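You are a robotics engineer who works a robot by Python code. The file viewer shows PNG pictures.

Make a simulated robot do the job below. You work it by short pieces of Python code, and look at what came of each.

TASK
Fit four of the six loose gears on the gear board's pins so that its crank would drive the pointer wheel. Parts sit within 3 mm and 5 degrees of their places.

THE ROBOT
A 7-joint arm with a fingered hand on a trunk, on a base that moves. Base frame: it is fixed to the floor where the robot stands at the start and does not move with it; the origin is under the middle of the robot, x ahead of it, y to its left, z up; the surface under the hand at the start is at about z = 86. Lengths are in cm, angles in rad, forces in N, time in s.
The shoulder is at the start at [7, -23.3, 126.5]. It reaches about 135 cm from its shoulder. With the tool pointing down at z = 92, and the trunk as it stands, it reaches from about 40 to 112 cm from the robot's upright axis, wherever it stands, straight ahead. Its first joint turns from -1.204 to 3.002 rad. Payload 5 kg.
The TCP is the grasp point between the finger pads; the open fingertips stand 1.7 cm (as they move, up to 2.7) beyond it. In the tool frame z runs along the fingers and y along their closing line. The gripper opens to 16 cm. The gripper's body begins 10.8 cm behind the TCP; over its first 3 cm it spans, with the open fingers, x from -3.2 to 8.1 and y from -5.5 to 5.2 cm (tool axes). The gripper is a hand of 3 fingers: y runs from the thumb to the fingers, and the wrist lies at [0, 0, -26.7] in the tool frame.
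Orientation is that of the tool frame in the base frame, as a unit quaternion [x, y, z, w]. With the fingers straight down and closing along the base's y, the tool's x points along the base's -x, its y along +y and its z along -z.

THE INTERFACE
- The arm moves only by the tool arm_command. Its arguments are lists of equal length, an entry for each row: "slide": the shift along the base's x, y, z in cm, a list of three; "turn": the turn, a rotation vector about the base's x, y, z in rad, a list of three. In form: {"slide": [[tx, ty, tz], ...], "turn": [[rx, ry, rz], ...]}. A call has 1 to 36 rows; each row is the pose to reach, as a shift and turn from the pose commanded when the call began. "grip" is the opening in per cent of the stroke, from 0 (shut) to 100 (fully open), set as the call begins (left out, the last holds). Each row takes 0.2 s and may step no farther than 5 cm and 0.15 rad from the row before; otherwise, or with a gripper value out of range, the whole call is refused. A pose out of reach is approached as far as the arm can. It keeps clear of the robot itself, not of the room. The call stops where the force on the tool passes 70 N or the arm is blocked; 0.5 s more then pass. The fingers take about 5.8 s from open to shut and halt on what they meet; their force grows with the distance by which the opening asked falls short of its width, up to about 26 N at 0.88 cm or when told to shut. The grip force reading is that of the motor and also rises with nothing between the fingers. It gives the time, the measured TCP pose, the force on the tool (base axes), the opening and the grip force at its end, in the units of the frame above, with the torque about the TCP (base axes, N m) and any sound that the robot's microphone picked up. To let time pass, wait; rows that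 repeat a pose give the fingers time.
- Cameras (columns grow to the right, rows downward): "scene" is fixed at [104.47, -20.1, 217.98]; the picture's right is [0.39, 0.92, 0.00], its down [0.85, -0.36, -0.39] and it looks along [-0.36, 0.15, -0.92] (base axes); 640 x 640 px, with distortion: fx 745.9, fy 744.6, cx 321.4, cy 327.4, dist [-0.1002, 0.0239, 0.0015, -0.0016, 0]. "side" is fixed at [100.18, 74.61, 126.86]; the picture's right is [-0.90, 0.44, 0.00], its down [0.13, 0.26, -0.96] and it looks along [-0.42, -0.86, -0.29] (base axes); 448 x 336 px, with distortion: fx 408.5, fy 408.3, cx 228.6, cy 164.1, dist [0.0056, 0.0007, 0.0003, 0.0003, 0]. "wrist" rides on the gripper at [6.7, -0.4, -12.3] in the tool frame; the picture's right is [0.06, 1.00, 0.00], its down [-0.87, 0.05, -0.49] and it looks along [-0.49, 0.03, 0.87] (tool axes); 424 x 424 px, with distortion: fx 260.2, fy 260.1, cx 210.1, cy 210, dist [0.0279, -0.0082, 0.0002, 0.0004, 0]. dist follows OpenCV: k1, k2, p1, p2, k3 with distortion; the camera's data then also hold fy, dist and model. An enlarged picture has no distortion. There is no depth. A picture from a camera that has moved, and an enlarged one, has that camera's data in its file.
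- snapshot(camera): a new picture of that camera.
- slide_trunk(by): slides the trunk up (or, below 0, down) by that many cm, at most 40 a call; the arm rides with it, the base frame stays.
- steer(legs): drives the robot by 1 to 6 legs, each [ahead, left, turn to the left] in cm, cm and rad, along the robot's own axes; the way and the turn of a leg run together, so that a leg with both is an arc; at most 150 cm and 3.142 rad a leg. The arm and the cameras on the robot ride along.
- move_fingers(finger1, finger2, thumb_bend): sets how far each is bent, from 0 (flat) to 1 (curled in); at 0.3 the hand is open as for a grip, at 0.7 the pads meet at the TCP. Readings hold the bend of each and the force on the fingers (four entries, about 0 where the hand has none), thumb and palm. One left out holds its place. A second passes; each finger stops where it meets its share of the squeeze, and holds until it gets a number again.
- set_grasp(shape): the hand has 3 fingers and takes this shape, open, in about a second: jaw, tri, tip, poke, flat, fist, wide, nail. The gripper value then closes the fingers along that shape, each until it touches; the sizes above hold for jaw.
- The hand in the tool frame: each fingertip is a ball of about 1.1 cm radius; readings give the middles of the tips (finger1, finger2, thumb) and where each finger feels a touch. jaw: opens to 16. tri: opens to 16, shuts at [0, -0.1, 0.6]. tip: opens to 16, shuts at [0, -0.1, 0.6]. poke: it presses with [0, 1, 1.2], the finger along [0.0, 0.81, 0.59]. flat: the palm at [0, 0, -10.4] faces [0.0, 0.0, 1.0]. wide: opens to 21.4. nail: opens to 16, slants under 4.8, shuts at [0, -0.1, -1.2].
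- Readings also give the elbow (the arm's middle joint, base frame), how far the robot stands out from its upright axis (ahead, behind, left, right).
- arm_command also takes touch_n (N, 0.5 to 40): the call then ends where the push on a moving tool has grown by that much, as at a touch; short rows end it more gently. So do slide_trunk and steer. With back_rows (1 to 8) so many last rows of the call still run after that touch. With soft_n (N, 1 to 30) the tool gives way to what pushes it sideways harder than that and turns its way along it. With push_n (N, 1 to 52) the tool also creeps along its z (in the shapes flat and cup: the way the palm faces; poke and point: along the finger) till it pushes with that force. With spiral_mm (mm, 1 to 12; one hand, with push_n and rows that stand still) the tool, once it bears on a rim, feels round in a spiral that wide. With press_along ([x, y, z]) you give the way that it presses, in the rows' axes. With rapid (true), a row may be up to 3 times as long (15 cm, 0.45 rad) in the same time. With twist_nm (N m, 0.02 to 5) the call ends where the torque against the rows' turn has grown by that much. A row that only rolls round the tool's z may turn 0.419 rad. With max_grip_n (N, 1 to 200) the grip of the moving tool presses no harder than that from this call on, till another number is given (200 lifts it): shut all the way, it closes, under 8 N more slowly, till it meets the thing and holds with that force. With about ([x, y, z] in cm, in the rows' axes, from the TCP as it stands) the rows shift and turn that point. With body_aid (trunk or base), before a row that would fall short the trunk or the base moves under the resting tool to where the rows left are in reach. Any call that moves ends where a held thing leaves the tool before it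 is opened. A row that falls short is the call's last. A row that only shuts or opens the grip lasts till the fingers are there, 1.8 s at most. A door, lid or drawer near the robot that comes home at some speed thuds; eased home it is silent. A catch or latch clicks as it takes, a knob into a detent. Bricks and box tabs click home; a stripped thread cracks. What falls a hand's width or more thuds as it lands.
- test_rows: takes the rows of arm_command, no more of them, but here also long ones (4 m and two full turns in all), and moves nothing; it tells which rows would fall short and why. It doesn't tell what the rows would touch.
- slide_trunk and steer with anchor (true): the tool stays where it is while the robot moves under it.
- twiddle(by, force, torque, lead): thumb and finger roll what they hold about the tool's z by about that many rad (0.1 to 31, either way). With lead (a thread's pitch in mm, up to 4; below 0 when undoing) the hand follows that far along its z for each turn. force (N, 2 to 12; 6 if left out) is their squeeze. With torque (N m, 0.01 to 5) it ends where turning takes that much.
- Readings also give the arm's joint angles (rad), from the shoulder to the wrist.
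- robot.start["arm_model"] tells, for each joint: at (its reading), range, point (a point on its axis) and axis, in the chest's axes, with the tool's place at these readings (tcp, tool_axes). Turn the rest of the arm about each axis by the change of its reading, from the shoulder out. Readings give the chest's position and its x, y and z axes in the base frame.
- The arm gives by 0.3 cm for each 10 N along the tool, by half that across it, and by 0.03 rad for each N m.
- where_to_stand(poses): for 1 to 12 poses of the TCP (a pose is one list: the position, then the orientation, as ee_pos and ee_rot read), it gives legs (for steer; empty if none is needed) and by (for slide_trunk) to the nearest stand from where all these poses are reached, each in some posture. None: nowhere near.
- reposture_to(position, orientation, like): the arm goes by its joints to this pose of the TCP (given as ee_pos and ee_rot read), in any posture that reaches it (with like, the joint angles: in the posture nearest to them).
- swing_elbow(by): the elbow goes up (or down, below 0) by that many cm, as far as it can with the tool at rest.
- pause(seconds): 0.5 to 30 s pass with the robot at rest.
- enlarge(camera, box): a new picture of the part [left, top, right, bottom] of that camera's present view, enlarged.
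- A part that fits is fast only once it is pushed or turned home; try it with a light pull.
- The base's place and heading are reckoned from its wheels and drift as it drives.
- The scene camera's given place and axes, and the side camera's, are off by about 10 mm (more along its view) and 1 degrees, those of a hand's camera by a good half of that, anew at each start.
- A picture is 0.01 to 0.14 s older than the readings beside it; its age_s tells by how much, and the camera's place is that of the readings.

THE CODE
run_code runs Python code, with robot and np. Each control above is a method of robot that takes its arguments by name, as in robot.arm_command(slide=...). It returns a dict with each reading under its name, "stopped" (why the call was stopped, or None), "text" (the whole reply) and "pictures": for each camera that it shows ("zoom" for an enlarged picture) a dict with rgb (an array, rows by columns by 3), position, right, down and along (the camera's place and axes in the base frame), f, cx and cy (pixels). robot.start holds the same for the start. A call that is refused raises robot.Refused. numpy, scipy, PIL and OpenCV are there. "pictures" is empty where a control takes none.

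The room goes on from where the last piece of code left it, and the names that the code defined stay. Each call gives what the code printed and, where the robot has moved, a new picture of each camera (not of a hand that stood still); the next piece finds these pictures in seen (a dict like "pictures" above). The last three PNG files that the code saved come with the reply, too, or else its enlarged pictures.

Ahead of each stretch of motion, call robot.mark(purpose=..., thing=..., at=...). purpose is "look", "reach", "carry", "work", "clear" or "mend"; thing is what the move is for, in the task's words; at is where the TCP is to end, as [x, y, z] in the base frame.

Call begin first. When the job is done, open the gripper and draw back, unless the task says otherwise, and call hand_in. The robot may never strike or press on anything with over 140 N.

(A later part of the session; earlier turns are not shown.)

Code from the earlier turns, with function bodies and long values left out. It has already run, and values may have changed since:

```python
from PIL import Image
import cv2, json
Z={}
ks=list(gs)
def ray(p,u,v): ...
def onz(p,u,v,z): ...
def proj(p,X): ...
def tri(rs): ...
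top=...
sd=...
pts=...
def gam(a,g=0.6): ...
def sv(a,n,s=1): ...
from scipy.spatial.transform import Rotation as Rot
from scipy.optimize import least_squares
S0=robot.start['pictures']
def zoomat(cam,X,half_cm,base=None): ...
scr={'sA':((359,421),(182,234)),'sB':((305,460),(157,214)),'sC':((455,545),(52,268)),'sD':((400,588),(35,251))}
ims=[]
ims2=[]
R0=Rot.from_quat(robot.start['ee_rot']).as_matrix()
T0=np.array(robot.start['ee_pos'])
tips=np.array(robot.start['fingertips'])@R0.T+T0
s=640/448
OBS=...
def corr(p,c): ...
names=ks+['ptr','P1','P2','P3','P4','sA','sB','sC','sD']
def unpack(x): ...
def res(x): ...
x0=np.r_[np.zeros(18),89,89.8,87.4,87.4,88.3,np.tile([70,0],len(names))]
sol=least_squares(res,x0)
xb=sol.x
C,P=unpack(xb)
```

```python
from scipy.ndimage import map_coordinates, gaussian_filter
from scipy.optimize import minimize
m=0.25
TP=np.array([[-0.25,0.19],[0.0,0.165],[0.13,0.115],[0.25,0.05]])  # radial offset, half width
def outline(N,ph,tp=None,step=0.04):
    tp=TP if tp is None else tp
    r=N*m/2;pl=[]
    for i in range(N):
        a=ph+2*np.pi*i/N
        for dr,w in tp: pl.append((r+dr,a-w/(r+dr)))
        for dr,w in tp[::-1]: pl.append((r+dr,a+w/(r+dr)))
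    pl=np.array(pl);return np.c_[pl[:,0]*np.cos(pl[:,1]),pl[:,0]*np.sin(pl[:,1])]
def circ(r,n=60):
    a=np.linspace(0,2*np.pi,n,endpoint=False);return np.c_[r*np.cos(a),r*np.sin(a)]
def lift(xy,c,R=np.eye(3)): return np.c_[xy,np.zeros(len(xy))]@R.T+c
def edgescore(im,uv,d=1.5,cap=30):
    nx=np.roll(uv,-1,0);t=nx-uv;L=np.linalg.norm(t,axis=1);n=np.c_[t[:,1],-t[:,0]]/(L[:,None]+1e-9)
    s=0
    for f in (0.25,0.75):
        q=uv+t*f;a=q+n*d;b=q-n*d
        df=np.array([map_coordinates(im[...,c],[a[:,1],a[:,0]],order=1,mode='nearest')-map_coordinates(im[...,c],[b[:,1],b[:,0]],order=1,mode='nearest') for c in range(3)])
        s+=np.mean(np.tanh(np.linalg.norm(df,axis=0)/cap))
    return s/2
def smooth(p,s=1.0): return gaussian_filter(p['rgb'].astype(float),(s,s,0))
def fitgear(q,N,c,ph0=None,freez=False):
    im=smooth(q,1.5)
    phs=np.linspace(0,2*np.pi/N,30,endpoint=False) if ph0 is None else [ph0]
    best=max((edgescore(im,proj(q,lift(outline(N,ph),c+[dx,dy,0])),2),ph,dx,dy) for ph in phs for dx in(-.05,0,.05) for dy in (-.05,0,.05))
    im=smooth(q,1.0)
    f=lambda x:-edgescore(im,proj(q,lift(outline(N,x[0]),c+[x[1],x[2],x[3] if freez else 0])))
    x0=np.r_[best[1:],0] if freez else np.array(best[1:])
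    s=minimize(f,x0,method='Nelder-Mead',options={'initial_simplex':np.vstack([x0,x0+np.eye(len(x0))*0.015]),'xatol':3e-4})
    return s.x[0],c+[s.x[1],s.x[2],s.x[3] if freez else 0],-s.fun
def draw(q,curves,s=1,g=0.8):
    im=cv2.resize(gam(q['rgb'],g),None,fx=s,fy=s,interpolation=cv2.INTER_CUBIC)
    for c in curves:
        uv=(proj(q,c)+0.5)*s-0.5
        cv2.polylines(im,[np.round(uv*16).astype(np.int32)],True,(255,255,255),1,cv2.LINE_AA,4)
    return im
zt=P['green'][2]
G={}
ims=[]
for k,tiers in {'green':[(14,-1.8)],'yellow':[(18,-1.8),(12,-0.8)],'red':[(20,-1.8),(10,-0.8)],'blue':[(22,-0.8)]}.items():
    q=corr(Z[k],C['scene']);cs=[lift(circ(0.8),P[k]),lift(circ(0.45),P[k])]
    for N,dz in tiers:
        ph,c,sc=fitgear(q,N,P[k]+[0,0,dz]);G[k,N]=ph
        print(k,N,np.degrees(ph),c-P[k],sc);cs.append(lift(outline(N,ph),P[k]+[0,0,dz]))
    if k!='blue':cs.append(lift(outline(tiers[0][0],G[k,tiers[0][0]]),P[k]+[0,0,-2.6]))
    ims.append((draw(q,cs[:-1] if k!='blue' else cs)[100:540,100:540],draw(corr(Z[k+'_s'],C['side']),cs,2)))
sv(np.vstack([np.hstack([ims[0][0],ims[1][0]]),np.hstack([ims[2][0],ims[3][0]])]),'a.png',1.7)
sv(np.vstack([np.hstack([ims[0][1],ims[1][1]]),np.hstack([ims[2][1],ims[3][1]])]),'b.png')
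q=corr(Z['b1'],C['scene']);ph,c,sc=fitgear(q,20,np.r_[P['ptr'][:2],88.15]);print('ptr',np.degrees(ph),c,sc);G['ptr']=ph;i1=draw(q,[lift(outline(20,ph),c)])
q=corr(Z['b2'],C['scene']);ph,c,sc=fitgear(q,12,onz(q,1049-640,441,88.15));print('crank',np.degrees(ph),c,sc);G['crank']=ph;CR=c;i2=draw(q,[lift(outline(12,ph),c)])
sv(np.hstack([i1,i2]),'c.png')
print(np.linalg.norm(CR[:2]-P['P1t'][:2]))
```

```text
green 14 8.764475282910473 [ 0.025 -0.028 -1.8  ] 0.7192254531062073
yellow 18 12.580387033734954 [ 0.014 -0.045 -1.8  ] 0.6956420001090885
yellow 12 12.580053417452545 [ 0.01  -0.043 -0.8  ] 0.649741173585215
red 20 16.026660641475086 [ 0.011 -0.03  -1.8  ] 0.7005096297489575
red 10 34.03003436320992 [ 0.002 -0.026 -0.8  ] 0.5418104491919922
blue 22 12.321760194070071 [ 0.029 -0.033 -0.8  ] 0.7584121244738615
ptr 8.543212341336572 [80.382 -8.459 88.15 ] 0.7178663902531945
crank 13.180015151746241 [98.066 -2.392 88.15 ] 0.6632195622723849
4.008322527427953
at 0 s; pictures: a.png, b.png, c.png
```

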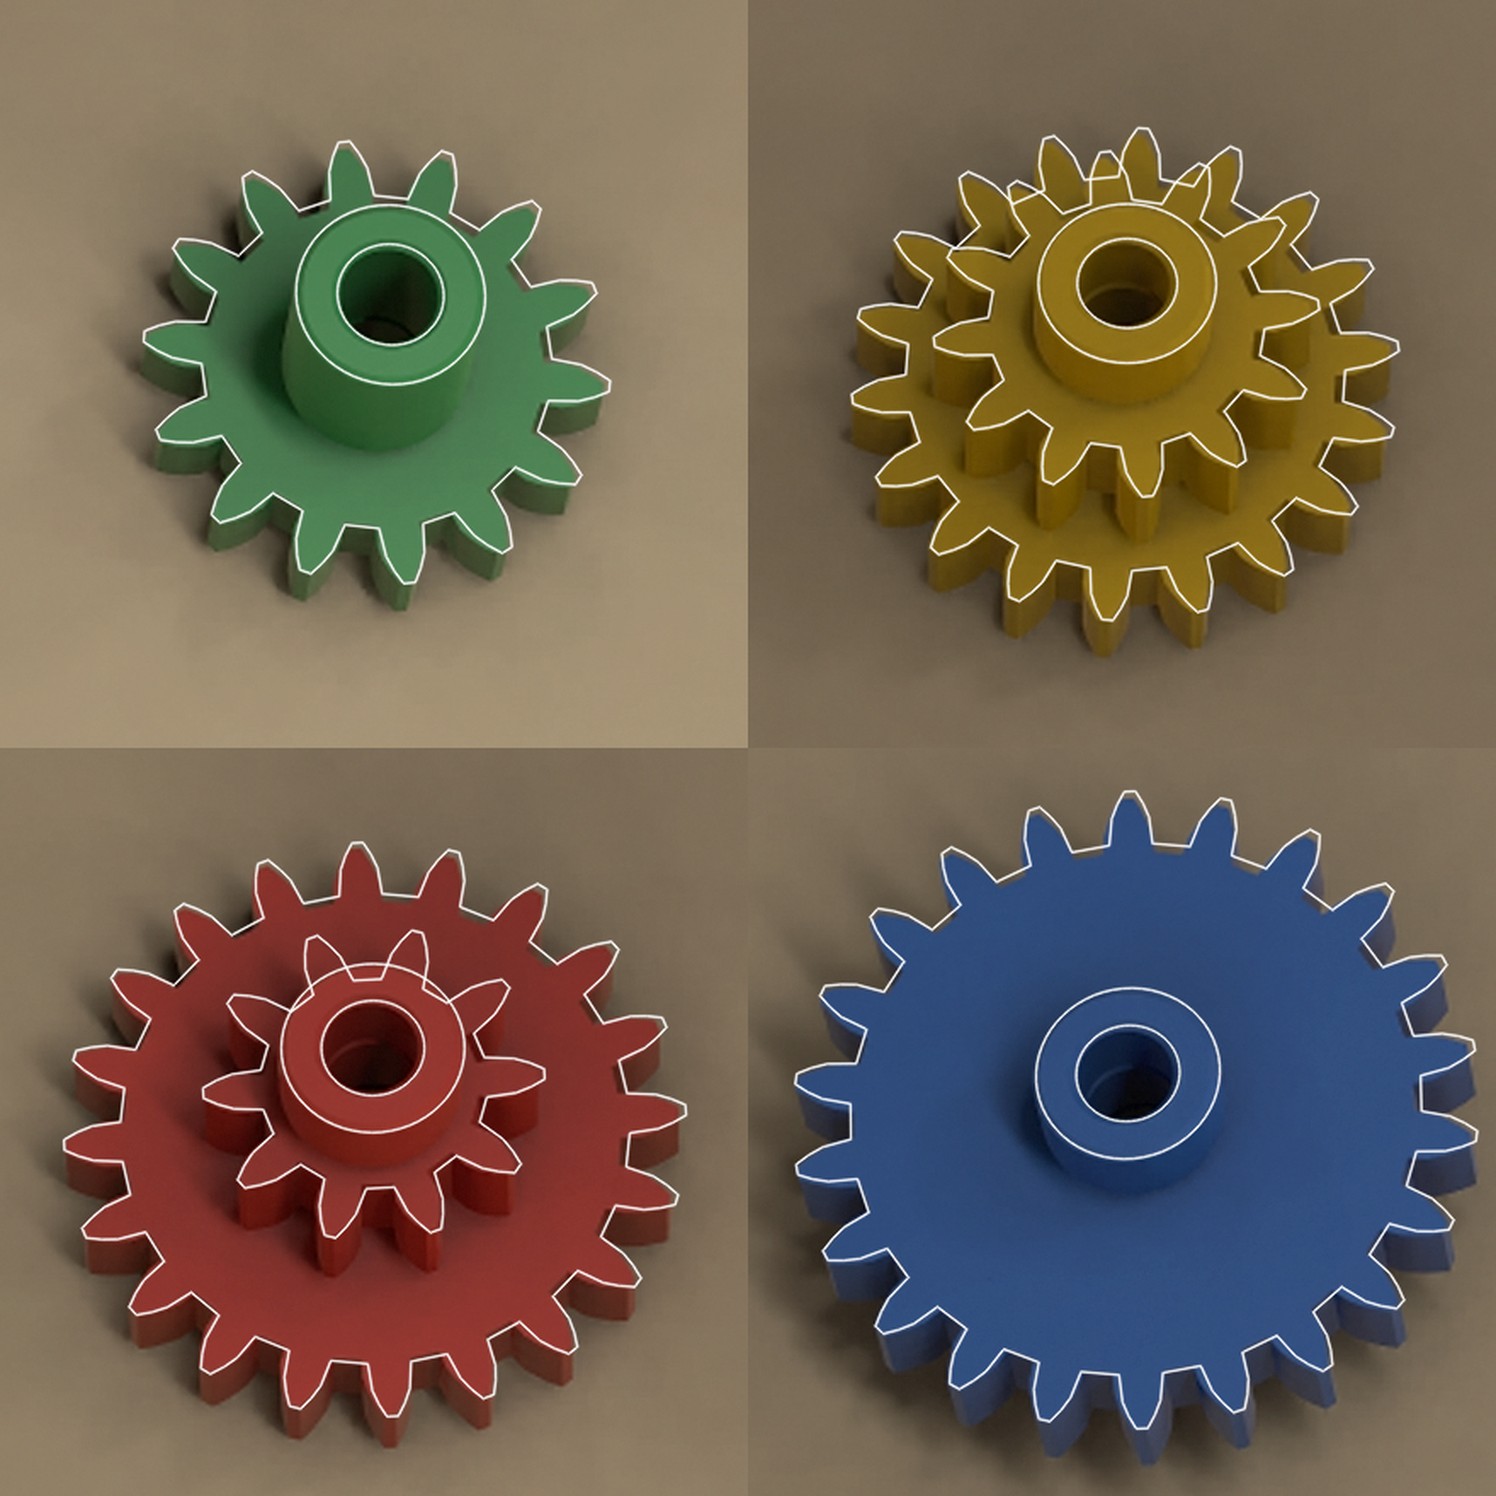

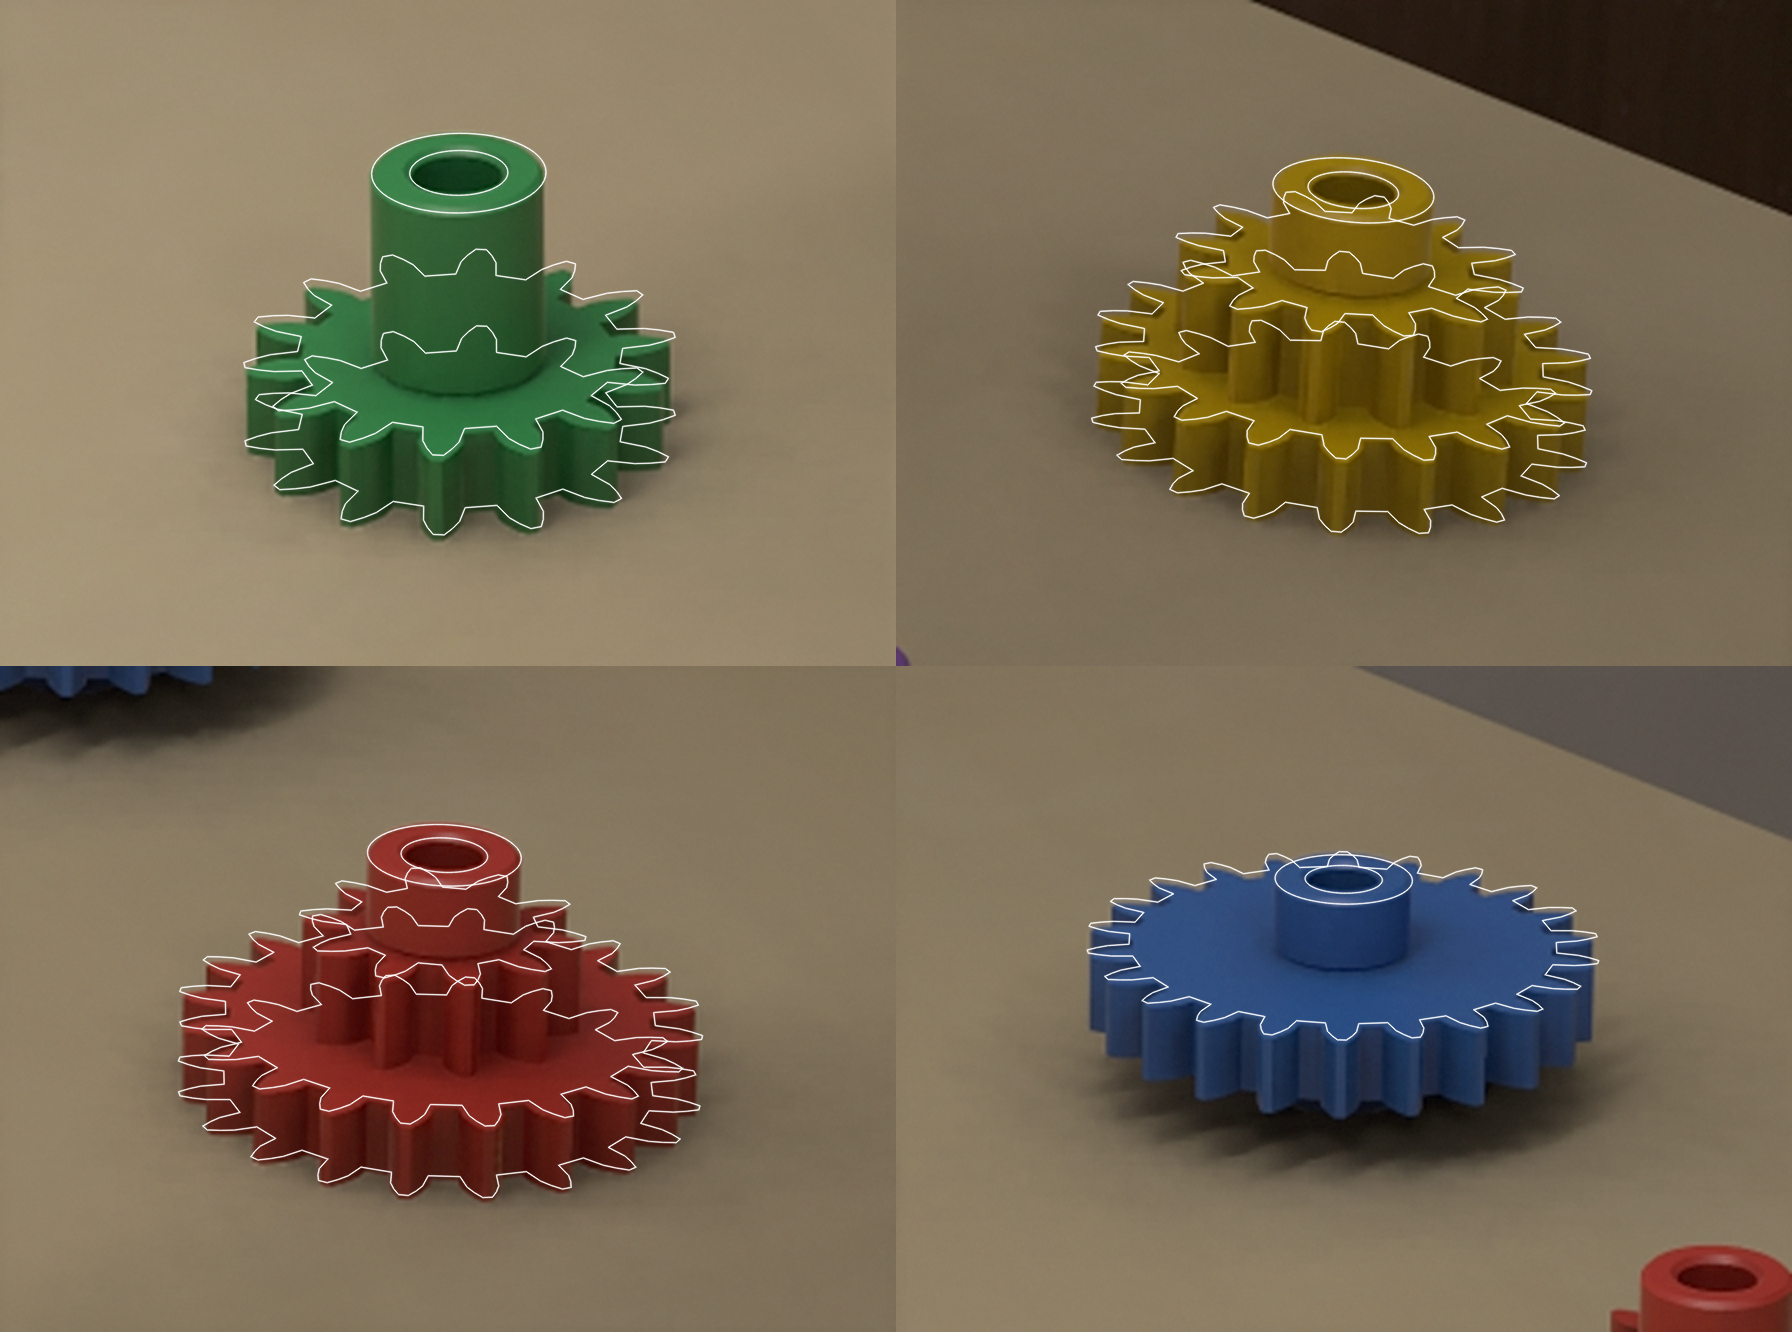

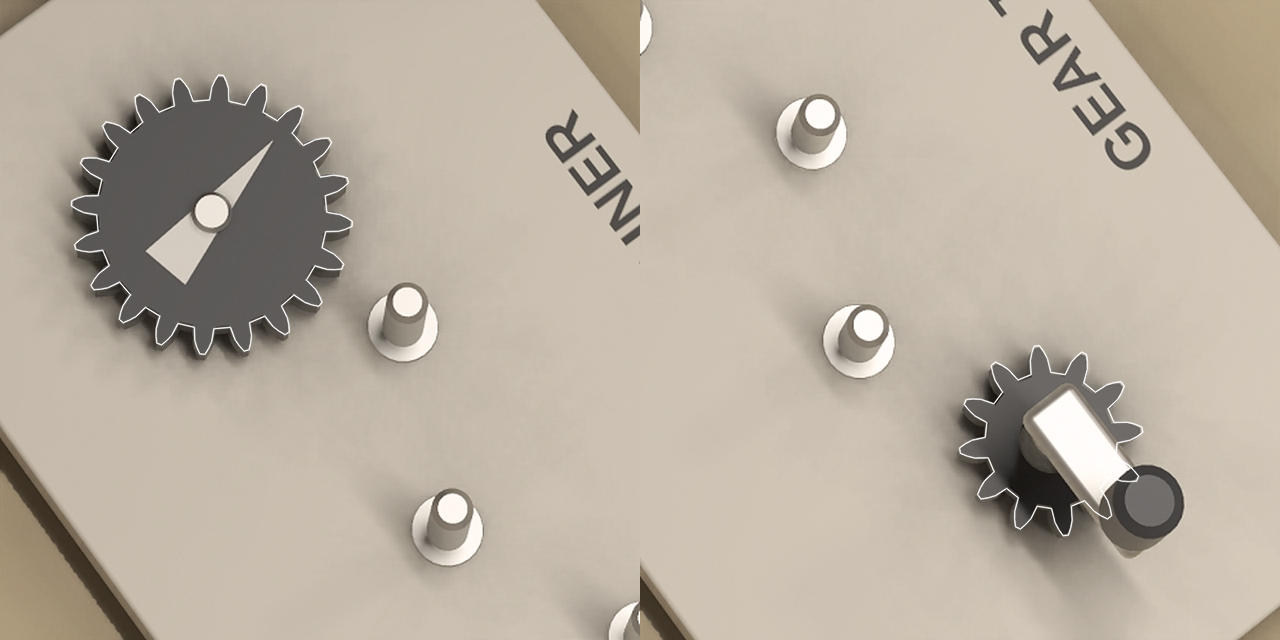

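```python
TP=np.array([[-0.29,0.165],[-0.03,0.16],[0.11,0.115],[0.225,0.045]])
PH={}
for k,N,dz in [('green',14,-1.8),('yellow',18,-1.8),('red',20,-1.8),('blue',22,-0.8)]:
    ph,c,sc=fitgear(corr(Z[k],C['scene']),N,P[k]+[0,0,dz]);PH[k]=np.degrees(ph);print(k,PH[k],c,sc)
PH['red']+=18
ang=lambda a,b:np.degrees(np.arctan2(b[1]-a[1],b[0]-a[0]))
def mate(phA,NA,a,b,NB):
    th=ang(a,b);fA=(phA-th)*NA/360
    return (th+180+(0.5-fA)*360/NB)%(360/NB)
def mism(phA,NA,a,phB,NB,b):
    th=ang(a,b);return ((phA-th)*NA/360+(phB-th-180)*NB/360)%1-0.5
PTR=np.array([80.382,-8.459])
g=mate(np.degrees(G['ptr']),20,PTR,P['P4t'],14);y=mate(g,14,P['P4t'],P['P3t'],18);r=mate(np.degrees(G['crank']),12,CR,P['P1t'],20)
print('targets',g,y,r)
for i in range(3):
    for j in range(2):
        b1=mate(y+20*i,12,P['P3t'],P['P2t'],22);b2=mate(r+18*j,10,P['P1t'],P['P2t'],22)
        print(round(y+20*i,1),round(r+18*j,1),round(b1,2),round(b2,2))
def Ryaw(d): return Rot.from_euler('z',d,degrees=True)*Rot.from_quat([0,1,0,0])
poses=[list(P[k][:2])+[88.5]+list(Ryaw(yw).as_quat()) for k,yw in [('green',0),('yellow',0),('red',0),('blue',0),('P1t',18),('P2t',13),('P3t',10),('P4t',10)]]
print(robot.where_to_stand(poses=[[float(v) for v in p] for p in poses])['text'])
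sl=[(np.array(p[:3])-T0).tolist() for p in poses]
print(robot.test_rows(slide=sl,turn=[[0,0,float(np.radians(a))] for a in [0,0,0,0,18,13,10,10]])['text'])
```

```text
green 8.758855883566568 [69.259  5.73  86.836] 0.7792899927286743
yellow 12.551758031816131 [45.668  6.927 86.836] 0.7082322829159838
red 16.01822638251158 [54.103 -0.141 86.836] 0.7196602013239535
blue 12.286763973803827 [ 52.15  -11.963  87.836] 0.7290168295698364
targets 15.687139207896976 16.700690251118885 8.14142003862105
16.7 8.1 8.88 3.5
16.7 26.1 8.88 11.69
36.7 8.1 14.33 3.5
36.7 26.1 14.33 11.69
56.7 8.1 3.42 3.5
56.7 26.1 3.42 11.69
legs: [[7.5, 0.0, 0.0]]
by: 0.0
every row is in reach
fingertips at the last pose, as now bent (base frame): [[80.6, 2.9, 87.9], [83.6, 3.4, 87.9], [85.2, -14.8, 88.1]]
at 0 s; pictures: scene, wrist, side
```

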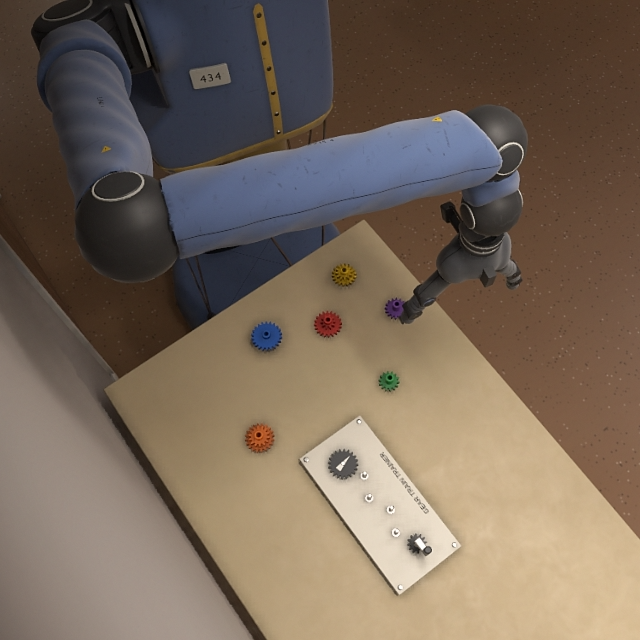

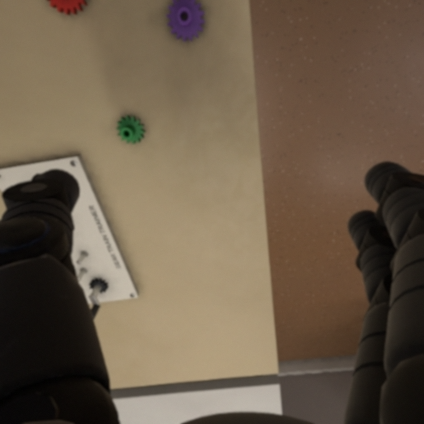

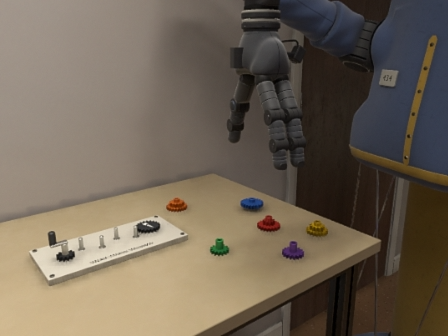

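```python
st=robot.start
cmdT=np.array(st['ee_pos'],float);cmdR=Rot.from_quat(st['ee_rot'])
LOG=[]
def show(r):
    e=(Rot.from_quat(r['ee_rot'])*Rot.from_quat([0,1,0,0]).inv()).as_euler('ZYX',degrees=True)
    print('t',r['time_s'],'pos',r['ee_pos'],'ypr',e.round(2),'F',r['ft_force'],'M',r['torque'],'w',r['gripper_width'],'gf',r['gripper_force'],'stop',r['stopped'])
def send(Ts,Rs,**kw):
    global st,cmdT,cmdR
    r=robot.arm_command(slide=[(t-cmdT).tolist() for t in Ts],turn=[(R*cmdR.inv()).as_rotvec().tolist() for R in Rs],**kw)
    st=r;LOG.append(r)
    if r['stopped']: cmdT=np.array(r['ee_pos'],float);cmdR=Rot.from_quat(r['ee_rot'])
    else: cmdT=np.array(Ts[-1],float);cmdR=Rs[-1]
    show(r);return r
def bez(cp,s):
    cp=[np.array(c,float) for c in cp]
    while len(cp)>1: cp=[a+(b-a)*s for a,b in zip(cp,cp[1:])]
    return cp[0]
def plan(T,R=None,n=10,via=()):
    R=cmdR if R is None else R
    dense=np.array([bez([cmdT,*via,T],s) for s in np.linspace(0,1,300)])
    L=np.r_[0,np.cumsum(np.linalg.norm(np.diff(dense,axis=0),axis=1)+1e-9)]
    u=np.arange(1,n+1)/n;u=u*u*(3-2*u)
    Ts=[np.array([np.interp(a*L[-1],L,dense[:,i]) for i in range(3)]) for a in u]
    rv=(R*cmdR.inv()).as_rotvec()
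    return Ts,[Rot.from_rotvec(rv*a)*cmdR for a in u]
def go(T,R=None,n=10,via=(),**kw): return send(*plan(T,R,n,via),**kw)
def mark(pu,th,at): robot.mark(purpose=pu,thing=th,at=[round(float(v),2) for v in at])
T=np.array([69.25,5.74-0.37,92.0])
mark('reach','green gear',[T[0],T[1],88.7])
r=go(T,Ryaw(0),n=18,via=[T+[0,0,9]],grip=20)
print(r['text'])
```

```text
t 4.7 pos [69.2, 5.49, 92.02] ypr [0.   0.11 0.11] F [1.0, 0.8, 0.4] M [0.02, 0.02, 0.01] w 3.23 gf 0.0 stop None
time_s: 4.7
ee_pos: [69.2, 5.49, 92.02]
ee_rot: [0.0, 1.0, 0.001, -0.001]
ft_force: [1.0, 0.8, 0.4]
torque: [0.02, 0.02, 0.01]
gripper_width: 3.23
gripper_force: 0.0
shape: jaw
bend: [0.62, 0.62, 0.62]
finger forces: [0.0, 0.0, 0.1, 0.0, 0.1, 0.1]
fingertips: [[1.6, 2.54, 0.56], [-1.48, 2.59, 0.6], [0.01, -2.67, 0.32]]
joint angles: [1.948, 0.229, -2.028, 1.859, -1.117, 0.246, 1.604]
elbow: [59.06, -32.78, 145.13]
joints allow a turn about the tool's z of: [1.396, -4.712]
trunk travel left (down, up): [-65.5, 28.5]
robot x, y, heading: [0.19, -0.03, -0.001]
stands out: [73.8, 28.0, 28.0, 41.3]
chest position: [0.51, -0.27, 126.34]
chest axes: [[1.0, 0.0, -0.0049], [0.0, 1.0, 0.002], [0.0049, -0.002, 1.0]]
at 5 s; pictures: scene, wrist, side
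```

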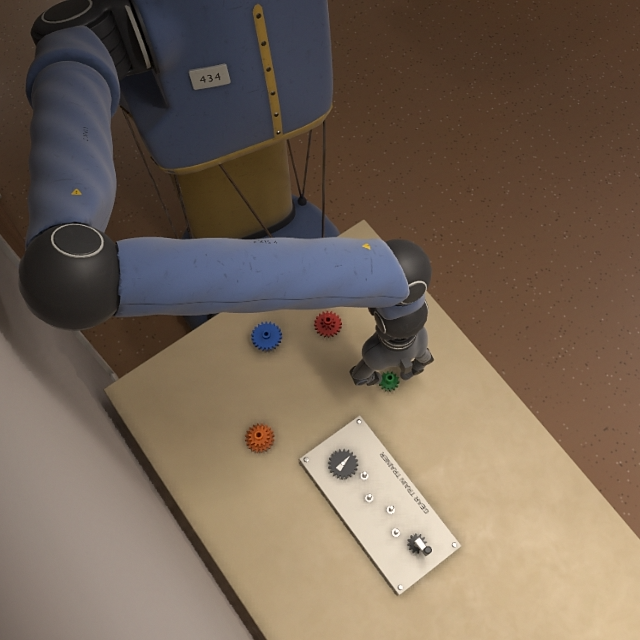

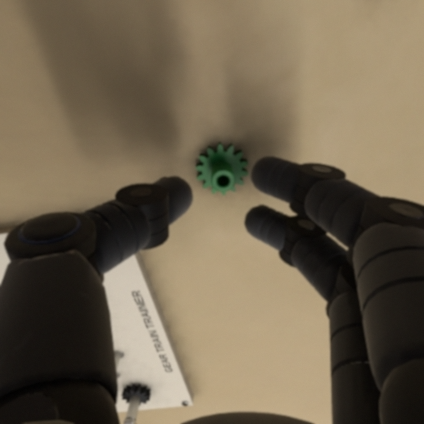

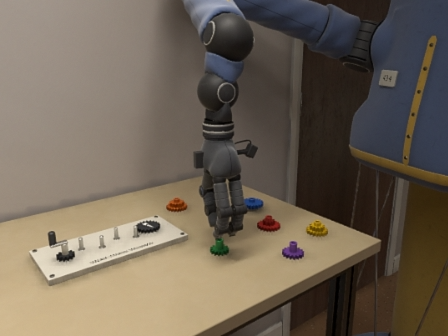

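```python
def tipsW(r): return np.array(r['fingertips'])@Rot.from_quat(r['ee_rot']).as_matrix().T+np.array(r['ee_pos'])
TR=[1.05,1.05,1.15]
def ballcurve(q,c,r):
    d=c-q['position'];D=np.linalg.norm(d);d/=D
    a=np.cross(d,[0,0.3,1]);a/=np.linalg.norm(a);b=np.cross(d,a)
    return c-d*r*r/D+circ(r*np.sqrt(1-r*r/D/D))@np.array([a,b])
tw=tipsW(st);W=st['pictures']['wrist']
Z['g1w']=robot.enlarge(camera='wrist',box=[150,120,290,260])['pictures']['zoom']
Z['g1wb']=robot.enlarge(camera='wrist',box=[105,325,200,420])['pictures']['zoom']
Z['g1s']=zoomat('side',[69.2,5.7,90],6.5);Z['g1c']=zoomat('scene',[69.2,5.7,90],5)
def ov(k,cam,extra,s,g=0.6):
    q=corr(Z[k],C[cam]);return draw(q,[ballcurve(q,c,r) for c,r in zip(tw,TR)]+extra,s,g)
ex=[lift(circ(0.45),P['green']),lift(outline(14,np.radians(PH['green'])),P['green']-[0,0,1.8])]
sv(np.hstack([ov('g1w','wrist',ex,2),ov('g1wb','wrist',[lift(circ(.2),P['sC']),lift(outline(12,G['crank']),CR)],2,1)]),'a.png');sv(ov('g1s','side',ex,2),'b.png');sv(ov('g1c','scene',ex,1),'c.png')
```

```text
Traceback (most recent call last):
  File "code11", line 8, in <module>
    tw=tipsW(st);W=st['pictures']['wrist']
                   ~~~~~~~~~~~~~~^^^^^^^^^
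KeyError: 'wrist'
at 5 s; pictures: none, as the robot has not moved
```

```python
Z['g1w']=robot.enlarge(camera='wrist',box=[150,120,290,260])['pictures']['zoom']
Z['g1wb']=robot.enlarge(camera='wrist',box=[105,325,200,420])['pictures']['zoom']
Z['g1s']=zoomat('side',[69.2,5.7,90],6.5);Z['g1c']=zoomat('scene',[69.2,5.7,90],5)
def ov(k,cam,extra,s,g=0.6):
    q=corr(Z[k],C[cam]);return draw(q,[ballcurve(q,c,r) for c,r in zip(tw,TR)]+extra,s,g)
ex=[lift(circ(0.45),P['green']),lift(outline(14,np.radians(PH['green'])),P['green']-[0,0,1.8])]
sv(np.hstack([ov('g1w','wrist',ex,2),ov('g1wb','wrist',[lift(circ(.2),P['sC']),lift(outline(12,G['crank']),CR)],2,1)]),'a.png');sv(ov('g1s','side',ex,2),'b.png');sv(ov('g1c','scene',ex,1),'c.png')
```

```text
at 5 s; pictures: a.png, b.png, c.png
```

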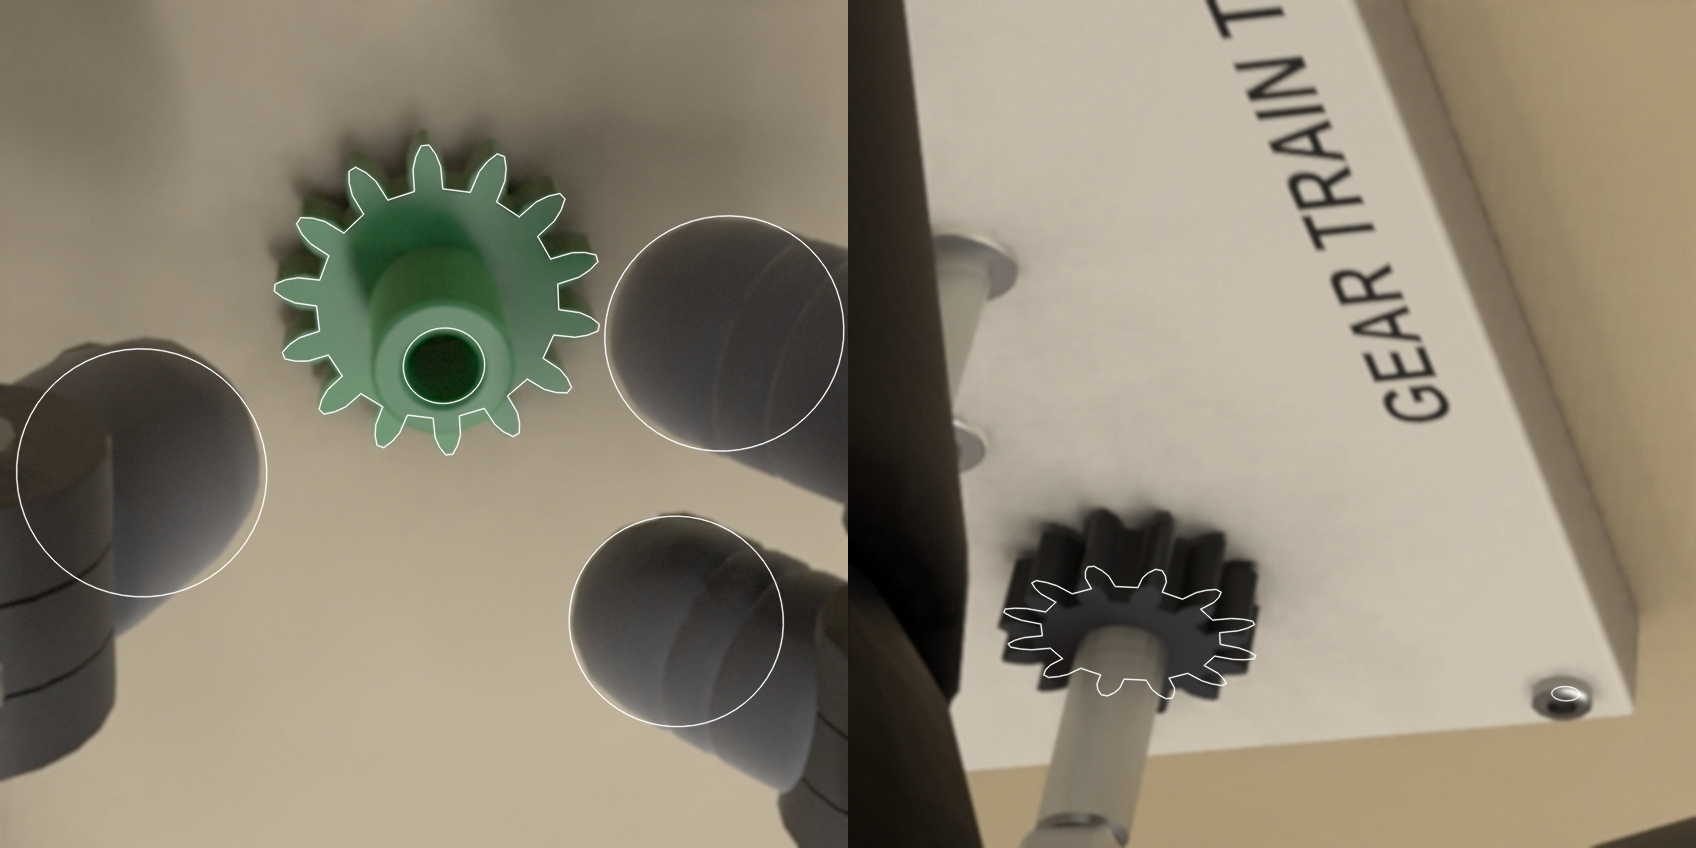

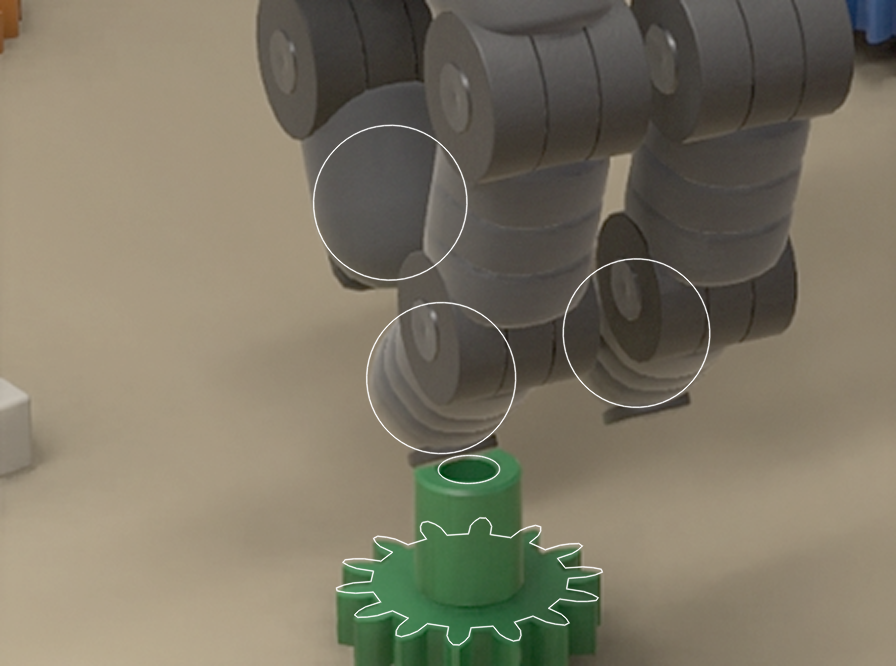

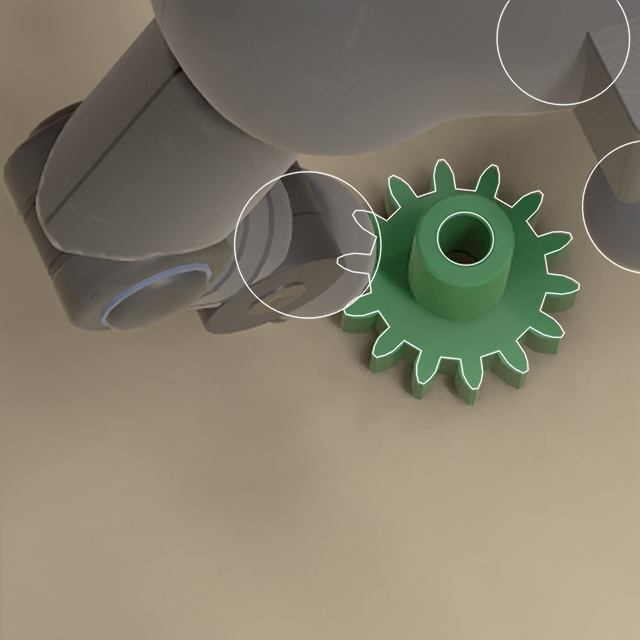

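```python
def off(): return cmdT-np.array(st['ee_pos'])
r=go(np.array([69.26,5.38,88.8])+off(),n=6,grip=14,touch_n=5)
if not r['stopped']:
    r=send([cmdT]*2,[cmdR]*2,grip=0,max_grip_n=12)
print(r['text'])
tw=tipsW(st)
Z['g2w']=robot.enlarge(camera='wrist',box=[160,135,290,265])['pictures']['zoom']
Z['g2s']=zoomat('side',[69.2,5.7,88],5);Z['g2c']=zoomat('scene',[69.2,5.7,87.5],4)
sv(ov('g2w','wrist',ex,2),'a.png');sv(ov('g2s','side',ex,2),'b.png');sv(ov('g2c','scene',ex,1),'c.png')
```

```text
t 6.6 pos [69.19, 5.41, 88.84] ypr [0.   0.11 0.11] F [0.1, -0.7, 0.5] M [0.03, 0.01, 0.01] w 2.18 gf 0.0 stop None
t 8.3 pos [69.2, 5.41, 88.86] ypr [0.   0.11 0.11] F [0.3, -0.7, 1.0] M [-0.01, -0.04, 0.01] w 0.08 gf 8.1 stop None
time_s: 8.3
ee_pos: [69.2, 5.41, 88.86]
ee_rot: [0.0, 1.0, 0.001, -0.001]
ft_force: [0.3, -0.7, 1.0]
mean force: [-0.07, 0.07, 0.0]
torque: [-0.01, -0.04, 0.01]
gripper_width: 0.08
gripper_force: 8.1
shape: jaw
bend: [0.69, 0.7, 0.7]
finger forces: [5.7, 4.5, 0.0, 0.0, 8.5, 0.0]
fingertips: [[1.48, 1.23, 0.59], [-1.5, 1.17, 0.69], [0.0, -1.23, 0.56]]
touch: [[0.81, 0.77, 0.6], [-0.69, 0.77, 0.59], [0.04, -0.26, 0.48]]
joint angles: [1.904, 0.223, -2.046, 1.847, -1.105, 0.206, 1.593]
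elbow: [60.19, -32.51, 142.87]
joints allow a turn about the tool's z of: [1.396, -4.712]
trunk travel left (down, up): [-65.5, 28.5]
robot x, y, heading: [0.19, -0.03, -0.001]
stands out: [73.8, 28.0, 28.0, 41.1]
chest position: [0.52, -0.28, 126.34]
chest axes: [[1.0, 0.0, -0.0049], [0.0, 1.0, 0.0021], [0.0049, -0.0021, 1.0]]
at 8 s; pictures: scene, wrist, side, a.png, b.png, c.png
```

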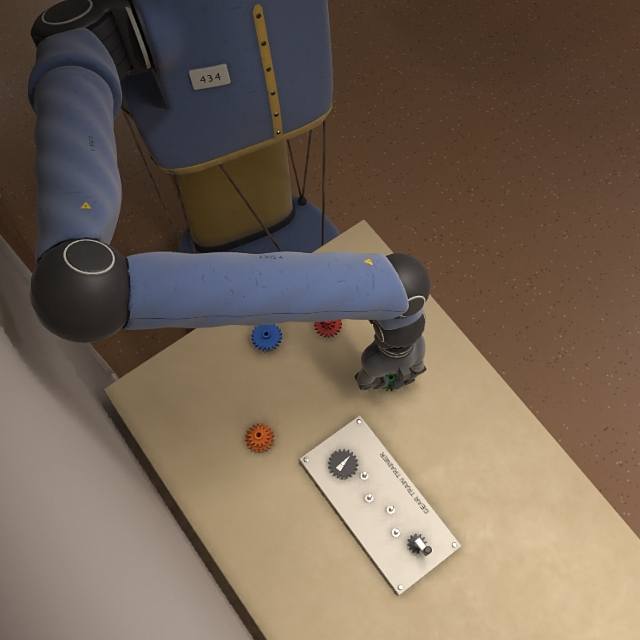

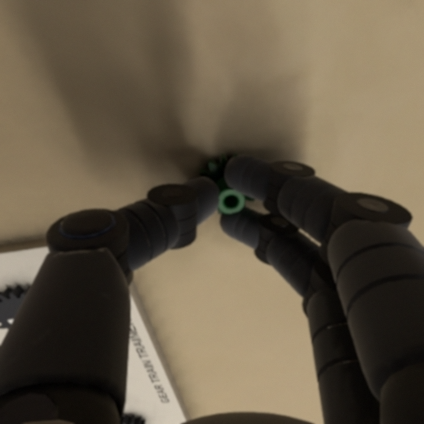

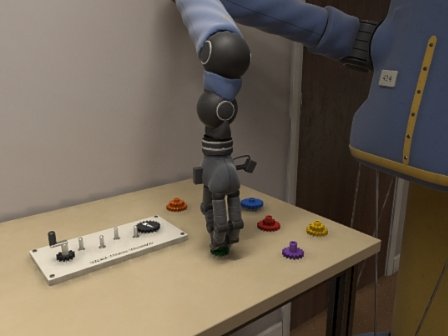

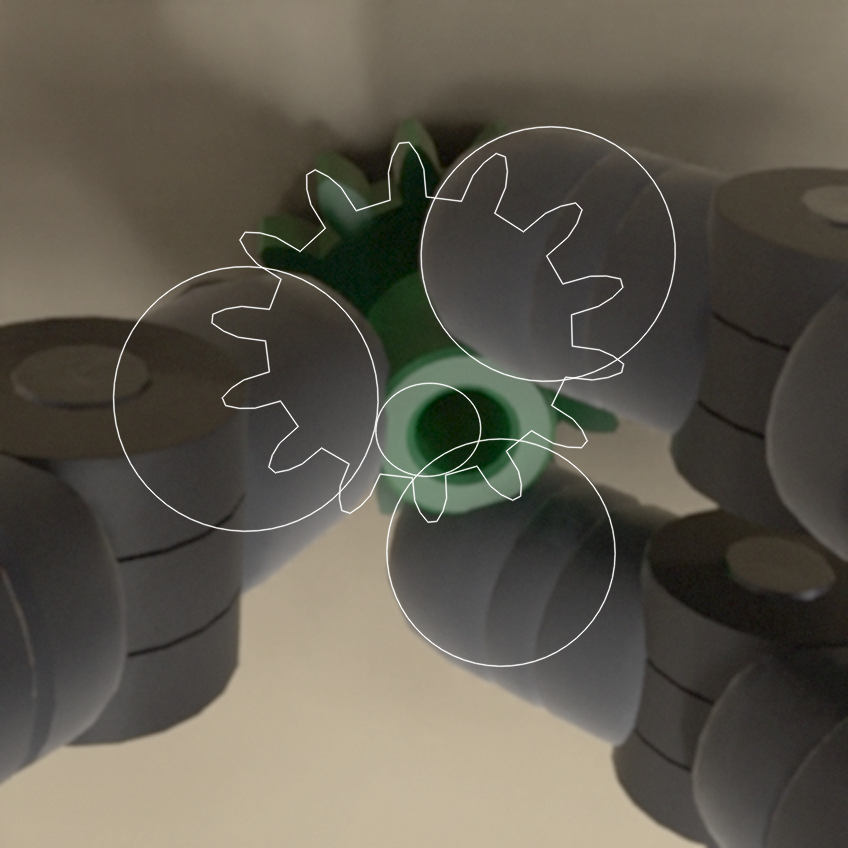

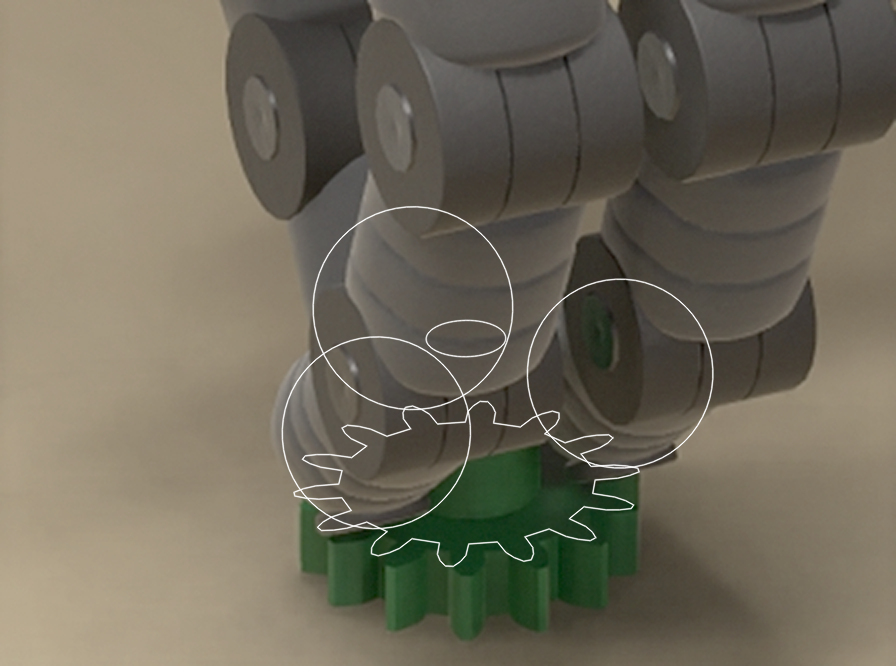

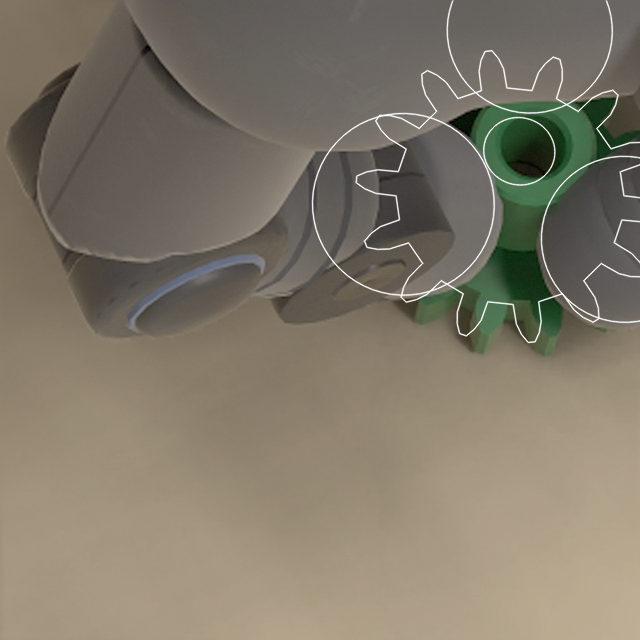

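```python
GEAR={'green':[(14,0,0.8)],'yellow':[(18,0,0.8),(12,0.8,1.8)],'red':[(20,0,0.8),(10,0.8,1.8)],'blue':[(22,0.9,1.8)],'ptr':[(20,0,0.8)],'crank':[(12,0,0.8)]}
def radfun(N):
    r=N*m/2;a=(TP[:,1]/(r+TP[:,0]))[::-1];rr=(r+TP[:,0])[::-1]
    return lambda th:np.interp(np.abs((th+np.pi/N)%(2*np.pi/N)-np.pi/N),a,rr)
def inside(k,X):
    r=np.hypot(X[...,0],X[...,1]);th=np.arctan2(X[...,1],X[...,0]);z=X[...,2];e=0.012
    ins=(r<0.8-e)&(z>e)&(z<2.53) if k!='ptr' else np.zeros(r.shape,bool)
    for N,z0,z1 in GEAR[k]: ins|=(z>z0+e)&(z<z1-e)&(r<radfun(N)(th)-e)
    return ins&(r>0.46)
def medges(k):
    Ps=[];Ts=[]
    def add(c):
        n=np.roll(c,-1,0)
        for a,b in zip(c,n):
            L=np.linalg.norm(b-a);j=max(1,int(round(L/0.08)))
            for f in (np.arange(j)+.5)/j: Ps.append(a+(b-a)*f);Ts.append((b-a)/L)
    for i,(N,z0,z1) in enumerate(GEAR[k]):
        o=outline(N,0);add(lift(o,[0,0,z1]))
        if i==0: add(lift(o,[0,0,z0]))
        for p in o.reshape(N,8,2)[:,3:5].reshape(-1,2):
            for z in np.linspace(z0+.1,z1-.1,4):Ps.append(np.r_[p,z]);Ts.append(np.array([0,0,1.]))
    if k not in('ptr','crank'):
        add(lift(circ(0.43,70),[0,0,2.56]));add(lift(circ(0.79,70),[0,0,2.55]))
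    return np.array(Ps),np.array(Ts)
ME={k:medges(k) for k in GEAR}
def cmask(rgb,k):
    h=cv2.cvtColor(cv2.GaussianBlur(rgb,(0,0),1),cv2.COLOR_RGB2HSV).astype(int);H,S,V=h[...,0],h[...,1],h[...,2]
    M={'green':(H>40)&(H<90)&(S>70),'yellow':(H>14)&(H<32)&(S>175),'red':((H<7)|(H>170))&(S>110),'blue':(H>100)&(H<125)&(S>100),'ptr':V<100,'crank':V<100}[k]
    return cv2.morphologyEx(M.astype(np.uint8),cv2.MORPH_OPEN,np.ones((3,3),np.uint8))
def visible(k,q,c,R,others=()):
    Pm,Tm=ME[k];o=R.inv().apply(q['position']-c);d=o-Pm;d/=np.linalg.norm(d,axis=1)[:,None]
    X=Pm[:,None]+d[:,None]*np.arange(0.04,6,0.04)[None,:,None]
    v=~inside(k,X).any(1)
    for k2,c2,R2 in others:
        v&=~inside(k2,((X@R.as_matrix().T+c)-c2)@R2.as_matrix()).any(1)
    return v
def fitpose(k,qs,c,R,free=(0,1,2,3,4,5),rng=(0.2,0.15,0.1,0.08,0.06,0.05,0.04,0.04),others=(),verbose=True):
    c=np.array(c,float);free=list(free)
    ims=[gaussian_filter((q['rgb']/255.)**0.6*255,(1,1,0)) for q in qs]
    mks=[cv2.dilate(cmask(q['rgb'],k),np.ones((5,5),np.uint8)) for q in qs]
    for rg in rng:
        D=[]
        for q,im,mk in zip(qs,ims,mks):
            v=visible(k,q,c,R,others);Pm,Tm=ME[k][0][v],ME[k][1][v]
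            uv=proj(q,R.apply(Pm)+c);t=proj(q,R.apply(Pm+.01*Tm)+c)-uv;t/=np.linalg.norm(t,axis=1)[:,None];n=np.c_[t[:,1],-t[:,0]]
            sc=q['f']/((c-q['position'])@q['along']);s=np.arange(-rg*sc-1,rg*sc+1.01,0.25)
            g=uv[:,None]+n[:,None]*s[None,:,None]
            pr=np.stack([map_coordinates(im[...,i],[g[...,1],g[...,0]],order=1,mode='nearest') for i in range(3)],-1)
            gr=np.linalg.norm(gaussian_filter(pr,(0,2,0),order=(0,1,0),mode='nearest'),axis=-1)*4
            gr*=map_coordinates(mk,[g[...,1],g[...,0]],order=0)
            j=np.argmax(gr*np.exp(-0.5*(s/(1.5*rg*sc))**2),1);pk=gr[np.arange(len(j)),j]
            ok=(pk>2.5)&(j>1)&(j<len(s)-2)
            D.append((q,Pm[ok],g[np.arange(len(j)),j][ok],n[ok],sc,np.sqrt(np.tanh(pk[ok]/8))))
        def rs(y):
            x=np.zeros(6);x[free]=y;R2=Rot.from_rotvec(x[3:])*R
            return np.concatenate([((proj(q,R2.apply(Pm)+c+x[:3])-g)*n).sum(1)/sc*w for q,Pm,g,n,sc,w in D if len(Pm)]+[y*0.02])
        s_=least_squares(rs,np.zeros(len(free)),loss='cauchy',f_scale=rg/4)
        x=np.zeros(6);x[free]=s_.x;c=c+x[:3];R=Rot.from_rotvec(x[3:])*R
    nin=int((np.abs(s_.fun)<0.012).sum())
    if verbose: print(k,'base',c,'ypr',R.as_euler('zyx',degrees=True).round(2),'axis',R.apply([0,0,1]),'n',[len(d[1]) for d in D],'inl',nin,'med',np.median(np.abs(s_.fun)).round(4))
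    return c,R,nin
def drawpose(q,items,s=2,g=0.6):
    im=cv2.resize(gam(q['rgb'],g),None,fx=s,fy=s,interpolation=cv2.INTER_CUBIC)
    for k,c,R in items:
        v=visible(k,q,c,R,[i for i in items if i[0]!=k])
        for u in (proj(q,R.apply(ME[k][0][v])+c)+.5)*s-.5: cv2.circle(im,tuple(int(a) for a in np.round(u*16)),12,(255,255,255),-1,cv2.LINE_AA,4)
    return im
Rz=lambda d:Rot.from_euler('z',d,degrees=True)
cq=lambda n,cam:corr(Z[n],C[cam])
c0=P['green']-[0,0,2.6]
for qs in ([cq('green','scene'),cq('green_s','side')],[cq('g1w','wrist')],[cq('w_green','wrist')]):
    fitpose('green',qs,c0,Rz(PH['green']))
qs=[cq('g2w','wrist'),cq('g2s','side'),cq('g2c','scene')]
c,R,_=fitpose('green',qs,c0+[0,0.1,0.05],Rot.from_euler('x',-3,degrees=True)*Rz(PH['green']+3))
fitpose('green',qs[:1],c,R);fitpose('green',qs[1:],c,R)
for q,n,s in zip(qs,'abc',(2,2,1.4)): sv(drawpose(q,[('green',c,R)],s),n+'.png')
```

```text
green base [69.239  5.743 85.956] ypr [ 8.8  -0.1  -0.25] axis [-0.002  0.004  1.   ] n [558, 504] inl 597 med 0.0103
green base [69.155  5.722 86.196] ypr [ 8.6   2.15 -1.07] axis [0.038 0.019 0.999] n [485] inl 220 med 0.0141
green base [69.268  5.711 85.851] ypr [8.7  0.35 0.23] axis [ 0.006 -0.004  1.   ] n [548] inl 292 med 0.0099
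green base [69.231  5.933 86.055] ypr [11.88  0.84 -1.65] axis [0.015 0.029 0.999] n [239, 257, 231] inl 318 med 0.0154
green base [69.238  5.971 85.949] ypr [12.71  1.34 -2.18] axis [0.023 0.038 0.999] n [237] inl 130 med 0.01
green base [69.247  5.854 86.038] ypr [13.53  0.03 -2.52] axis [0.    0.044 0.999] n [259, 238] inl 304 med 0.0101
at 8 s; pictures: a.png, b.png, c.png
```

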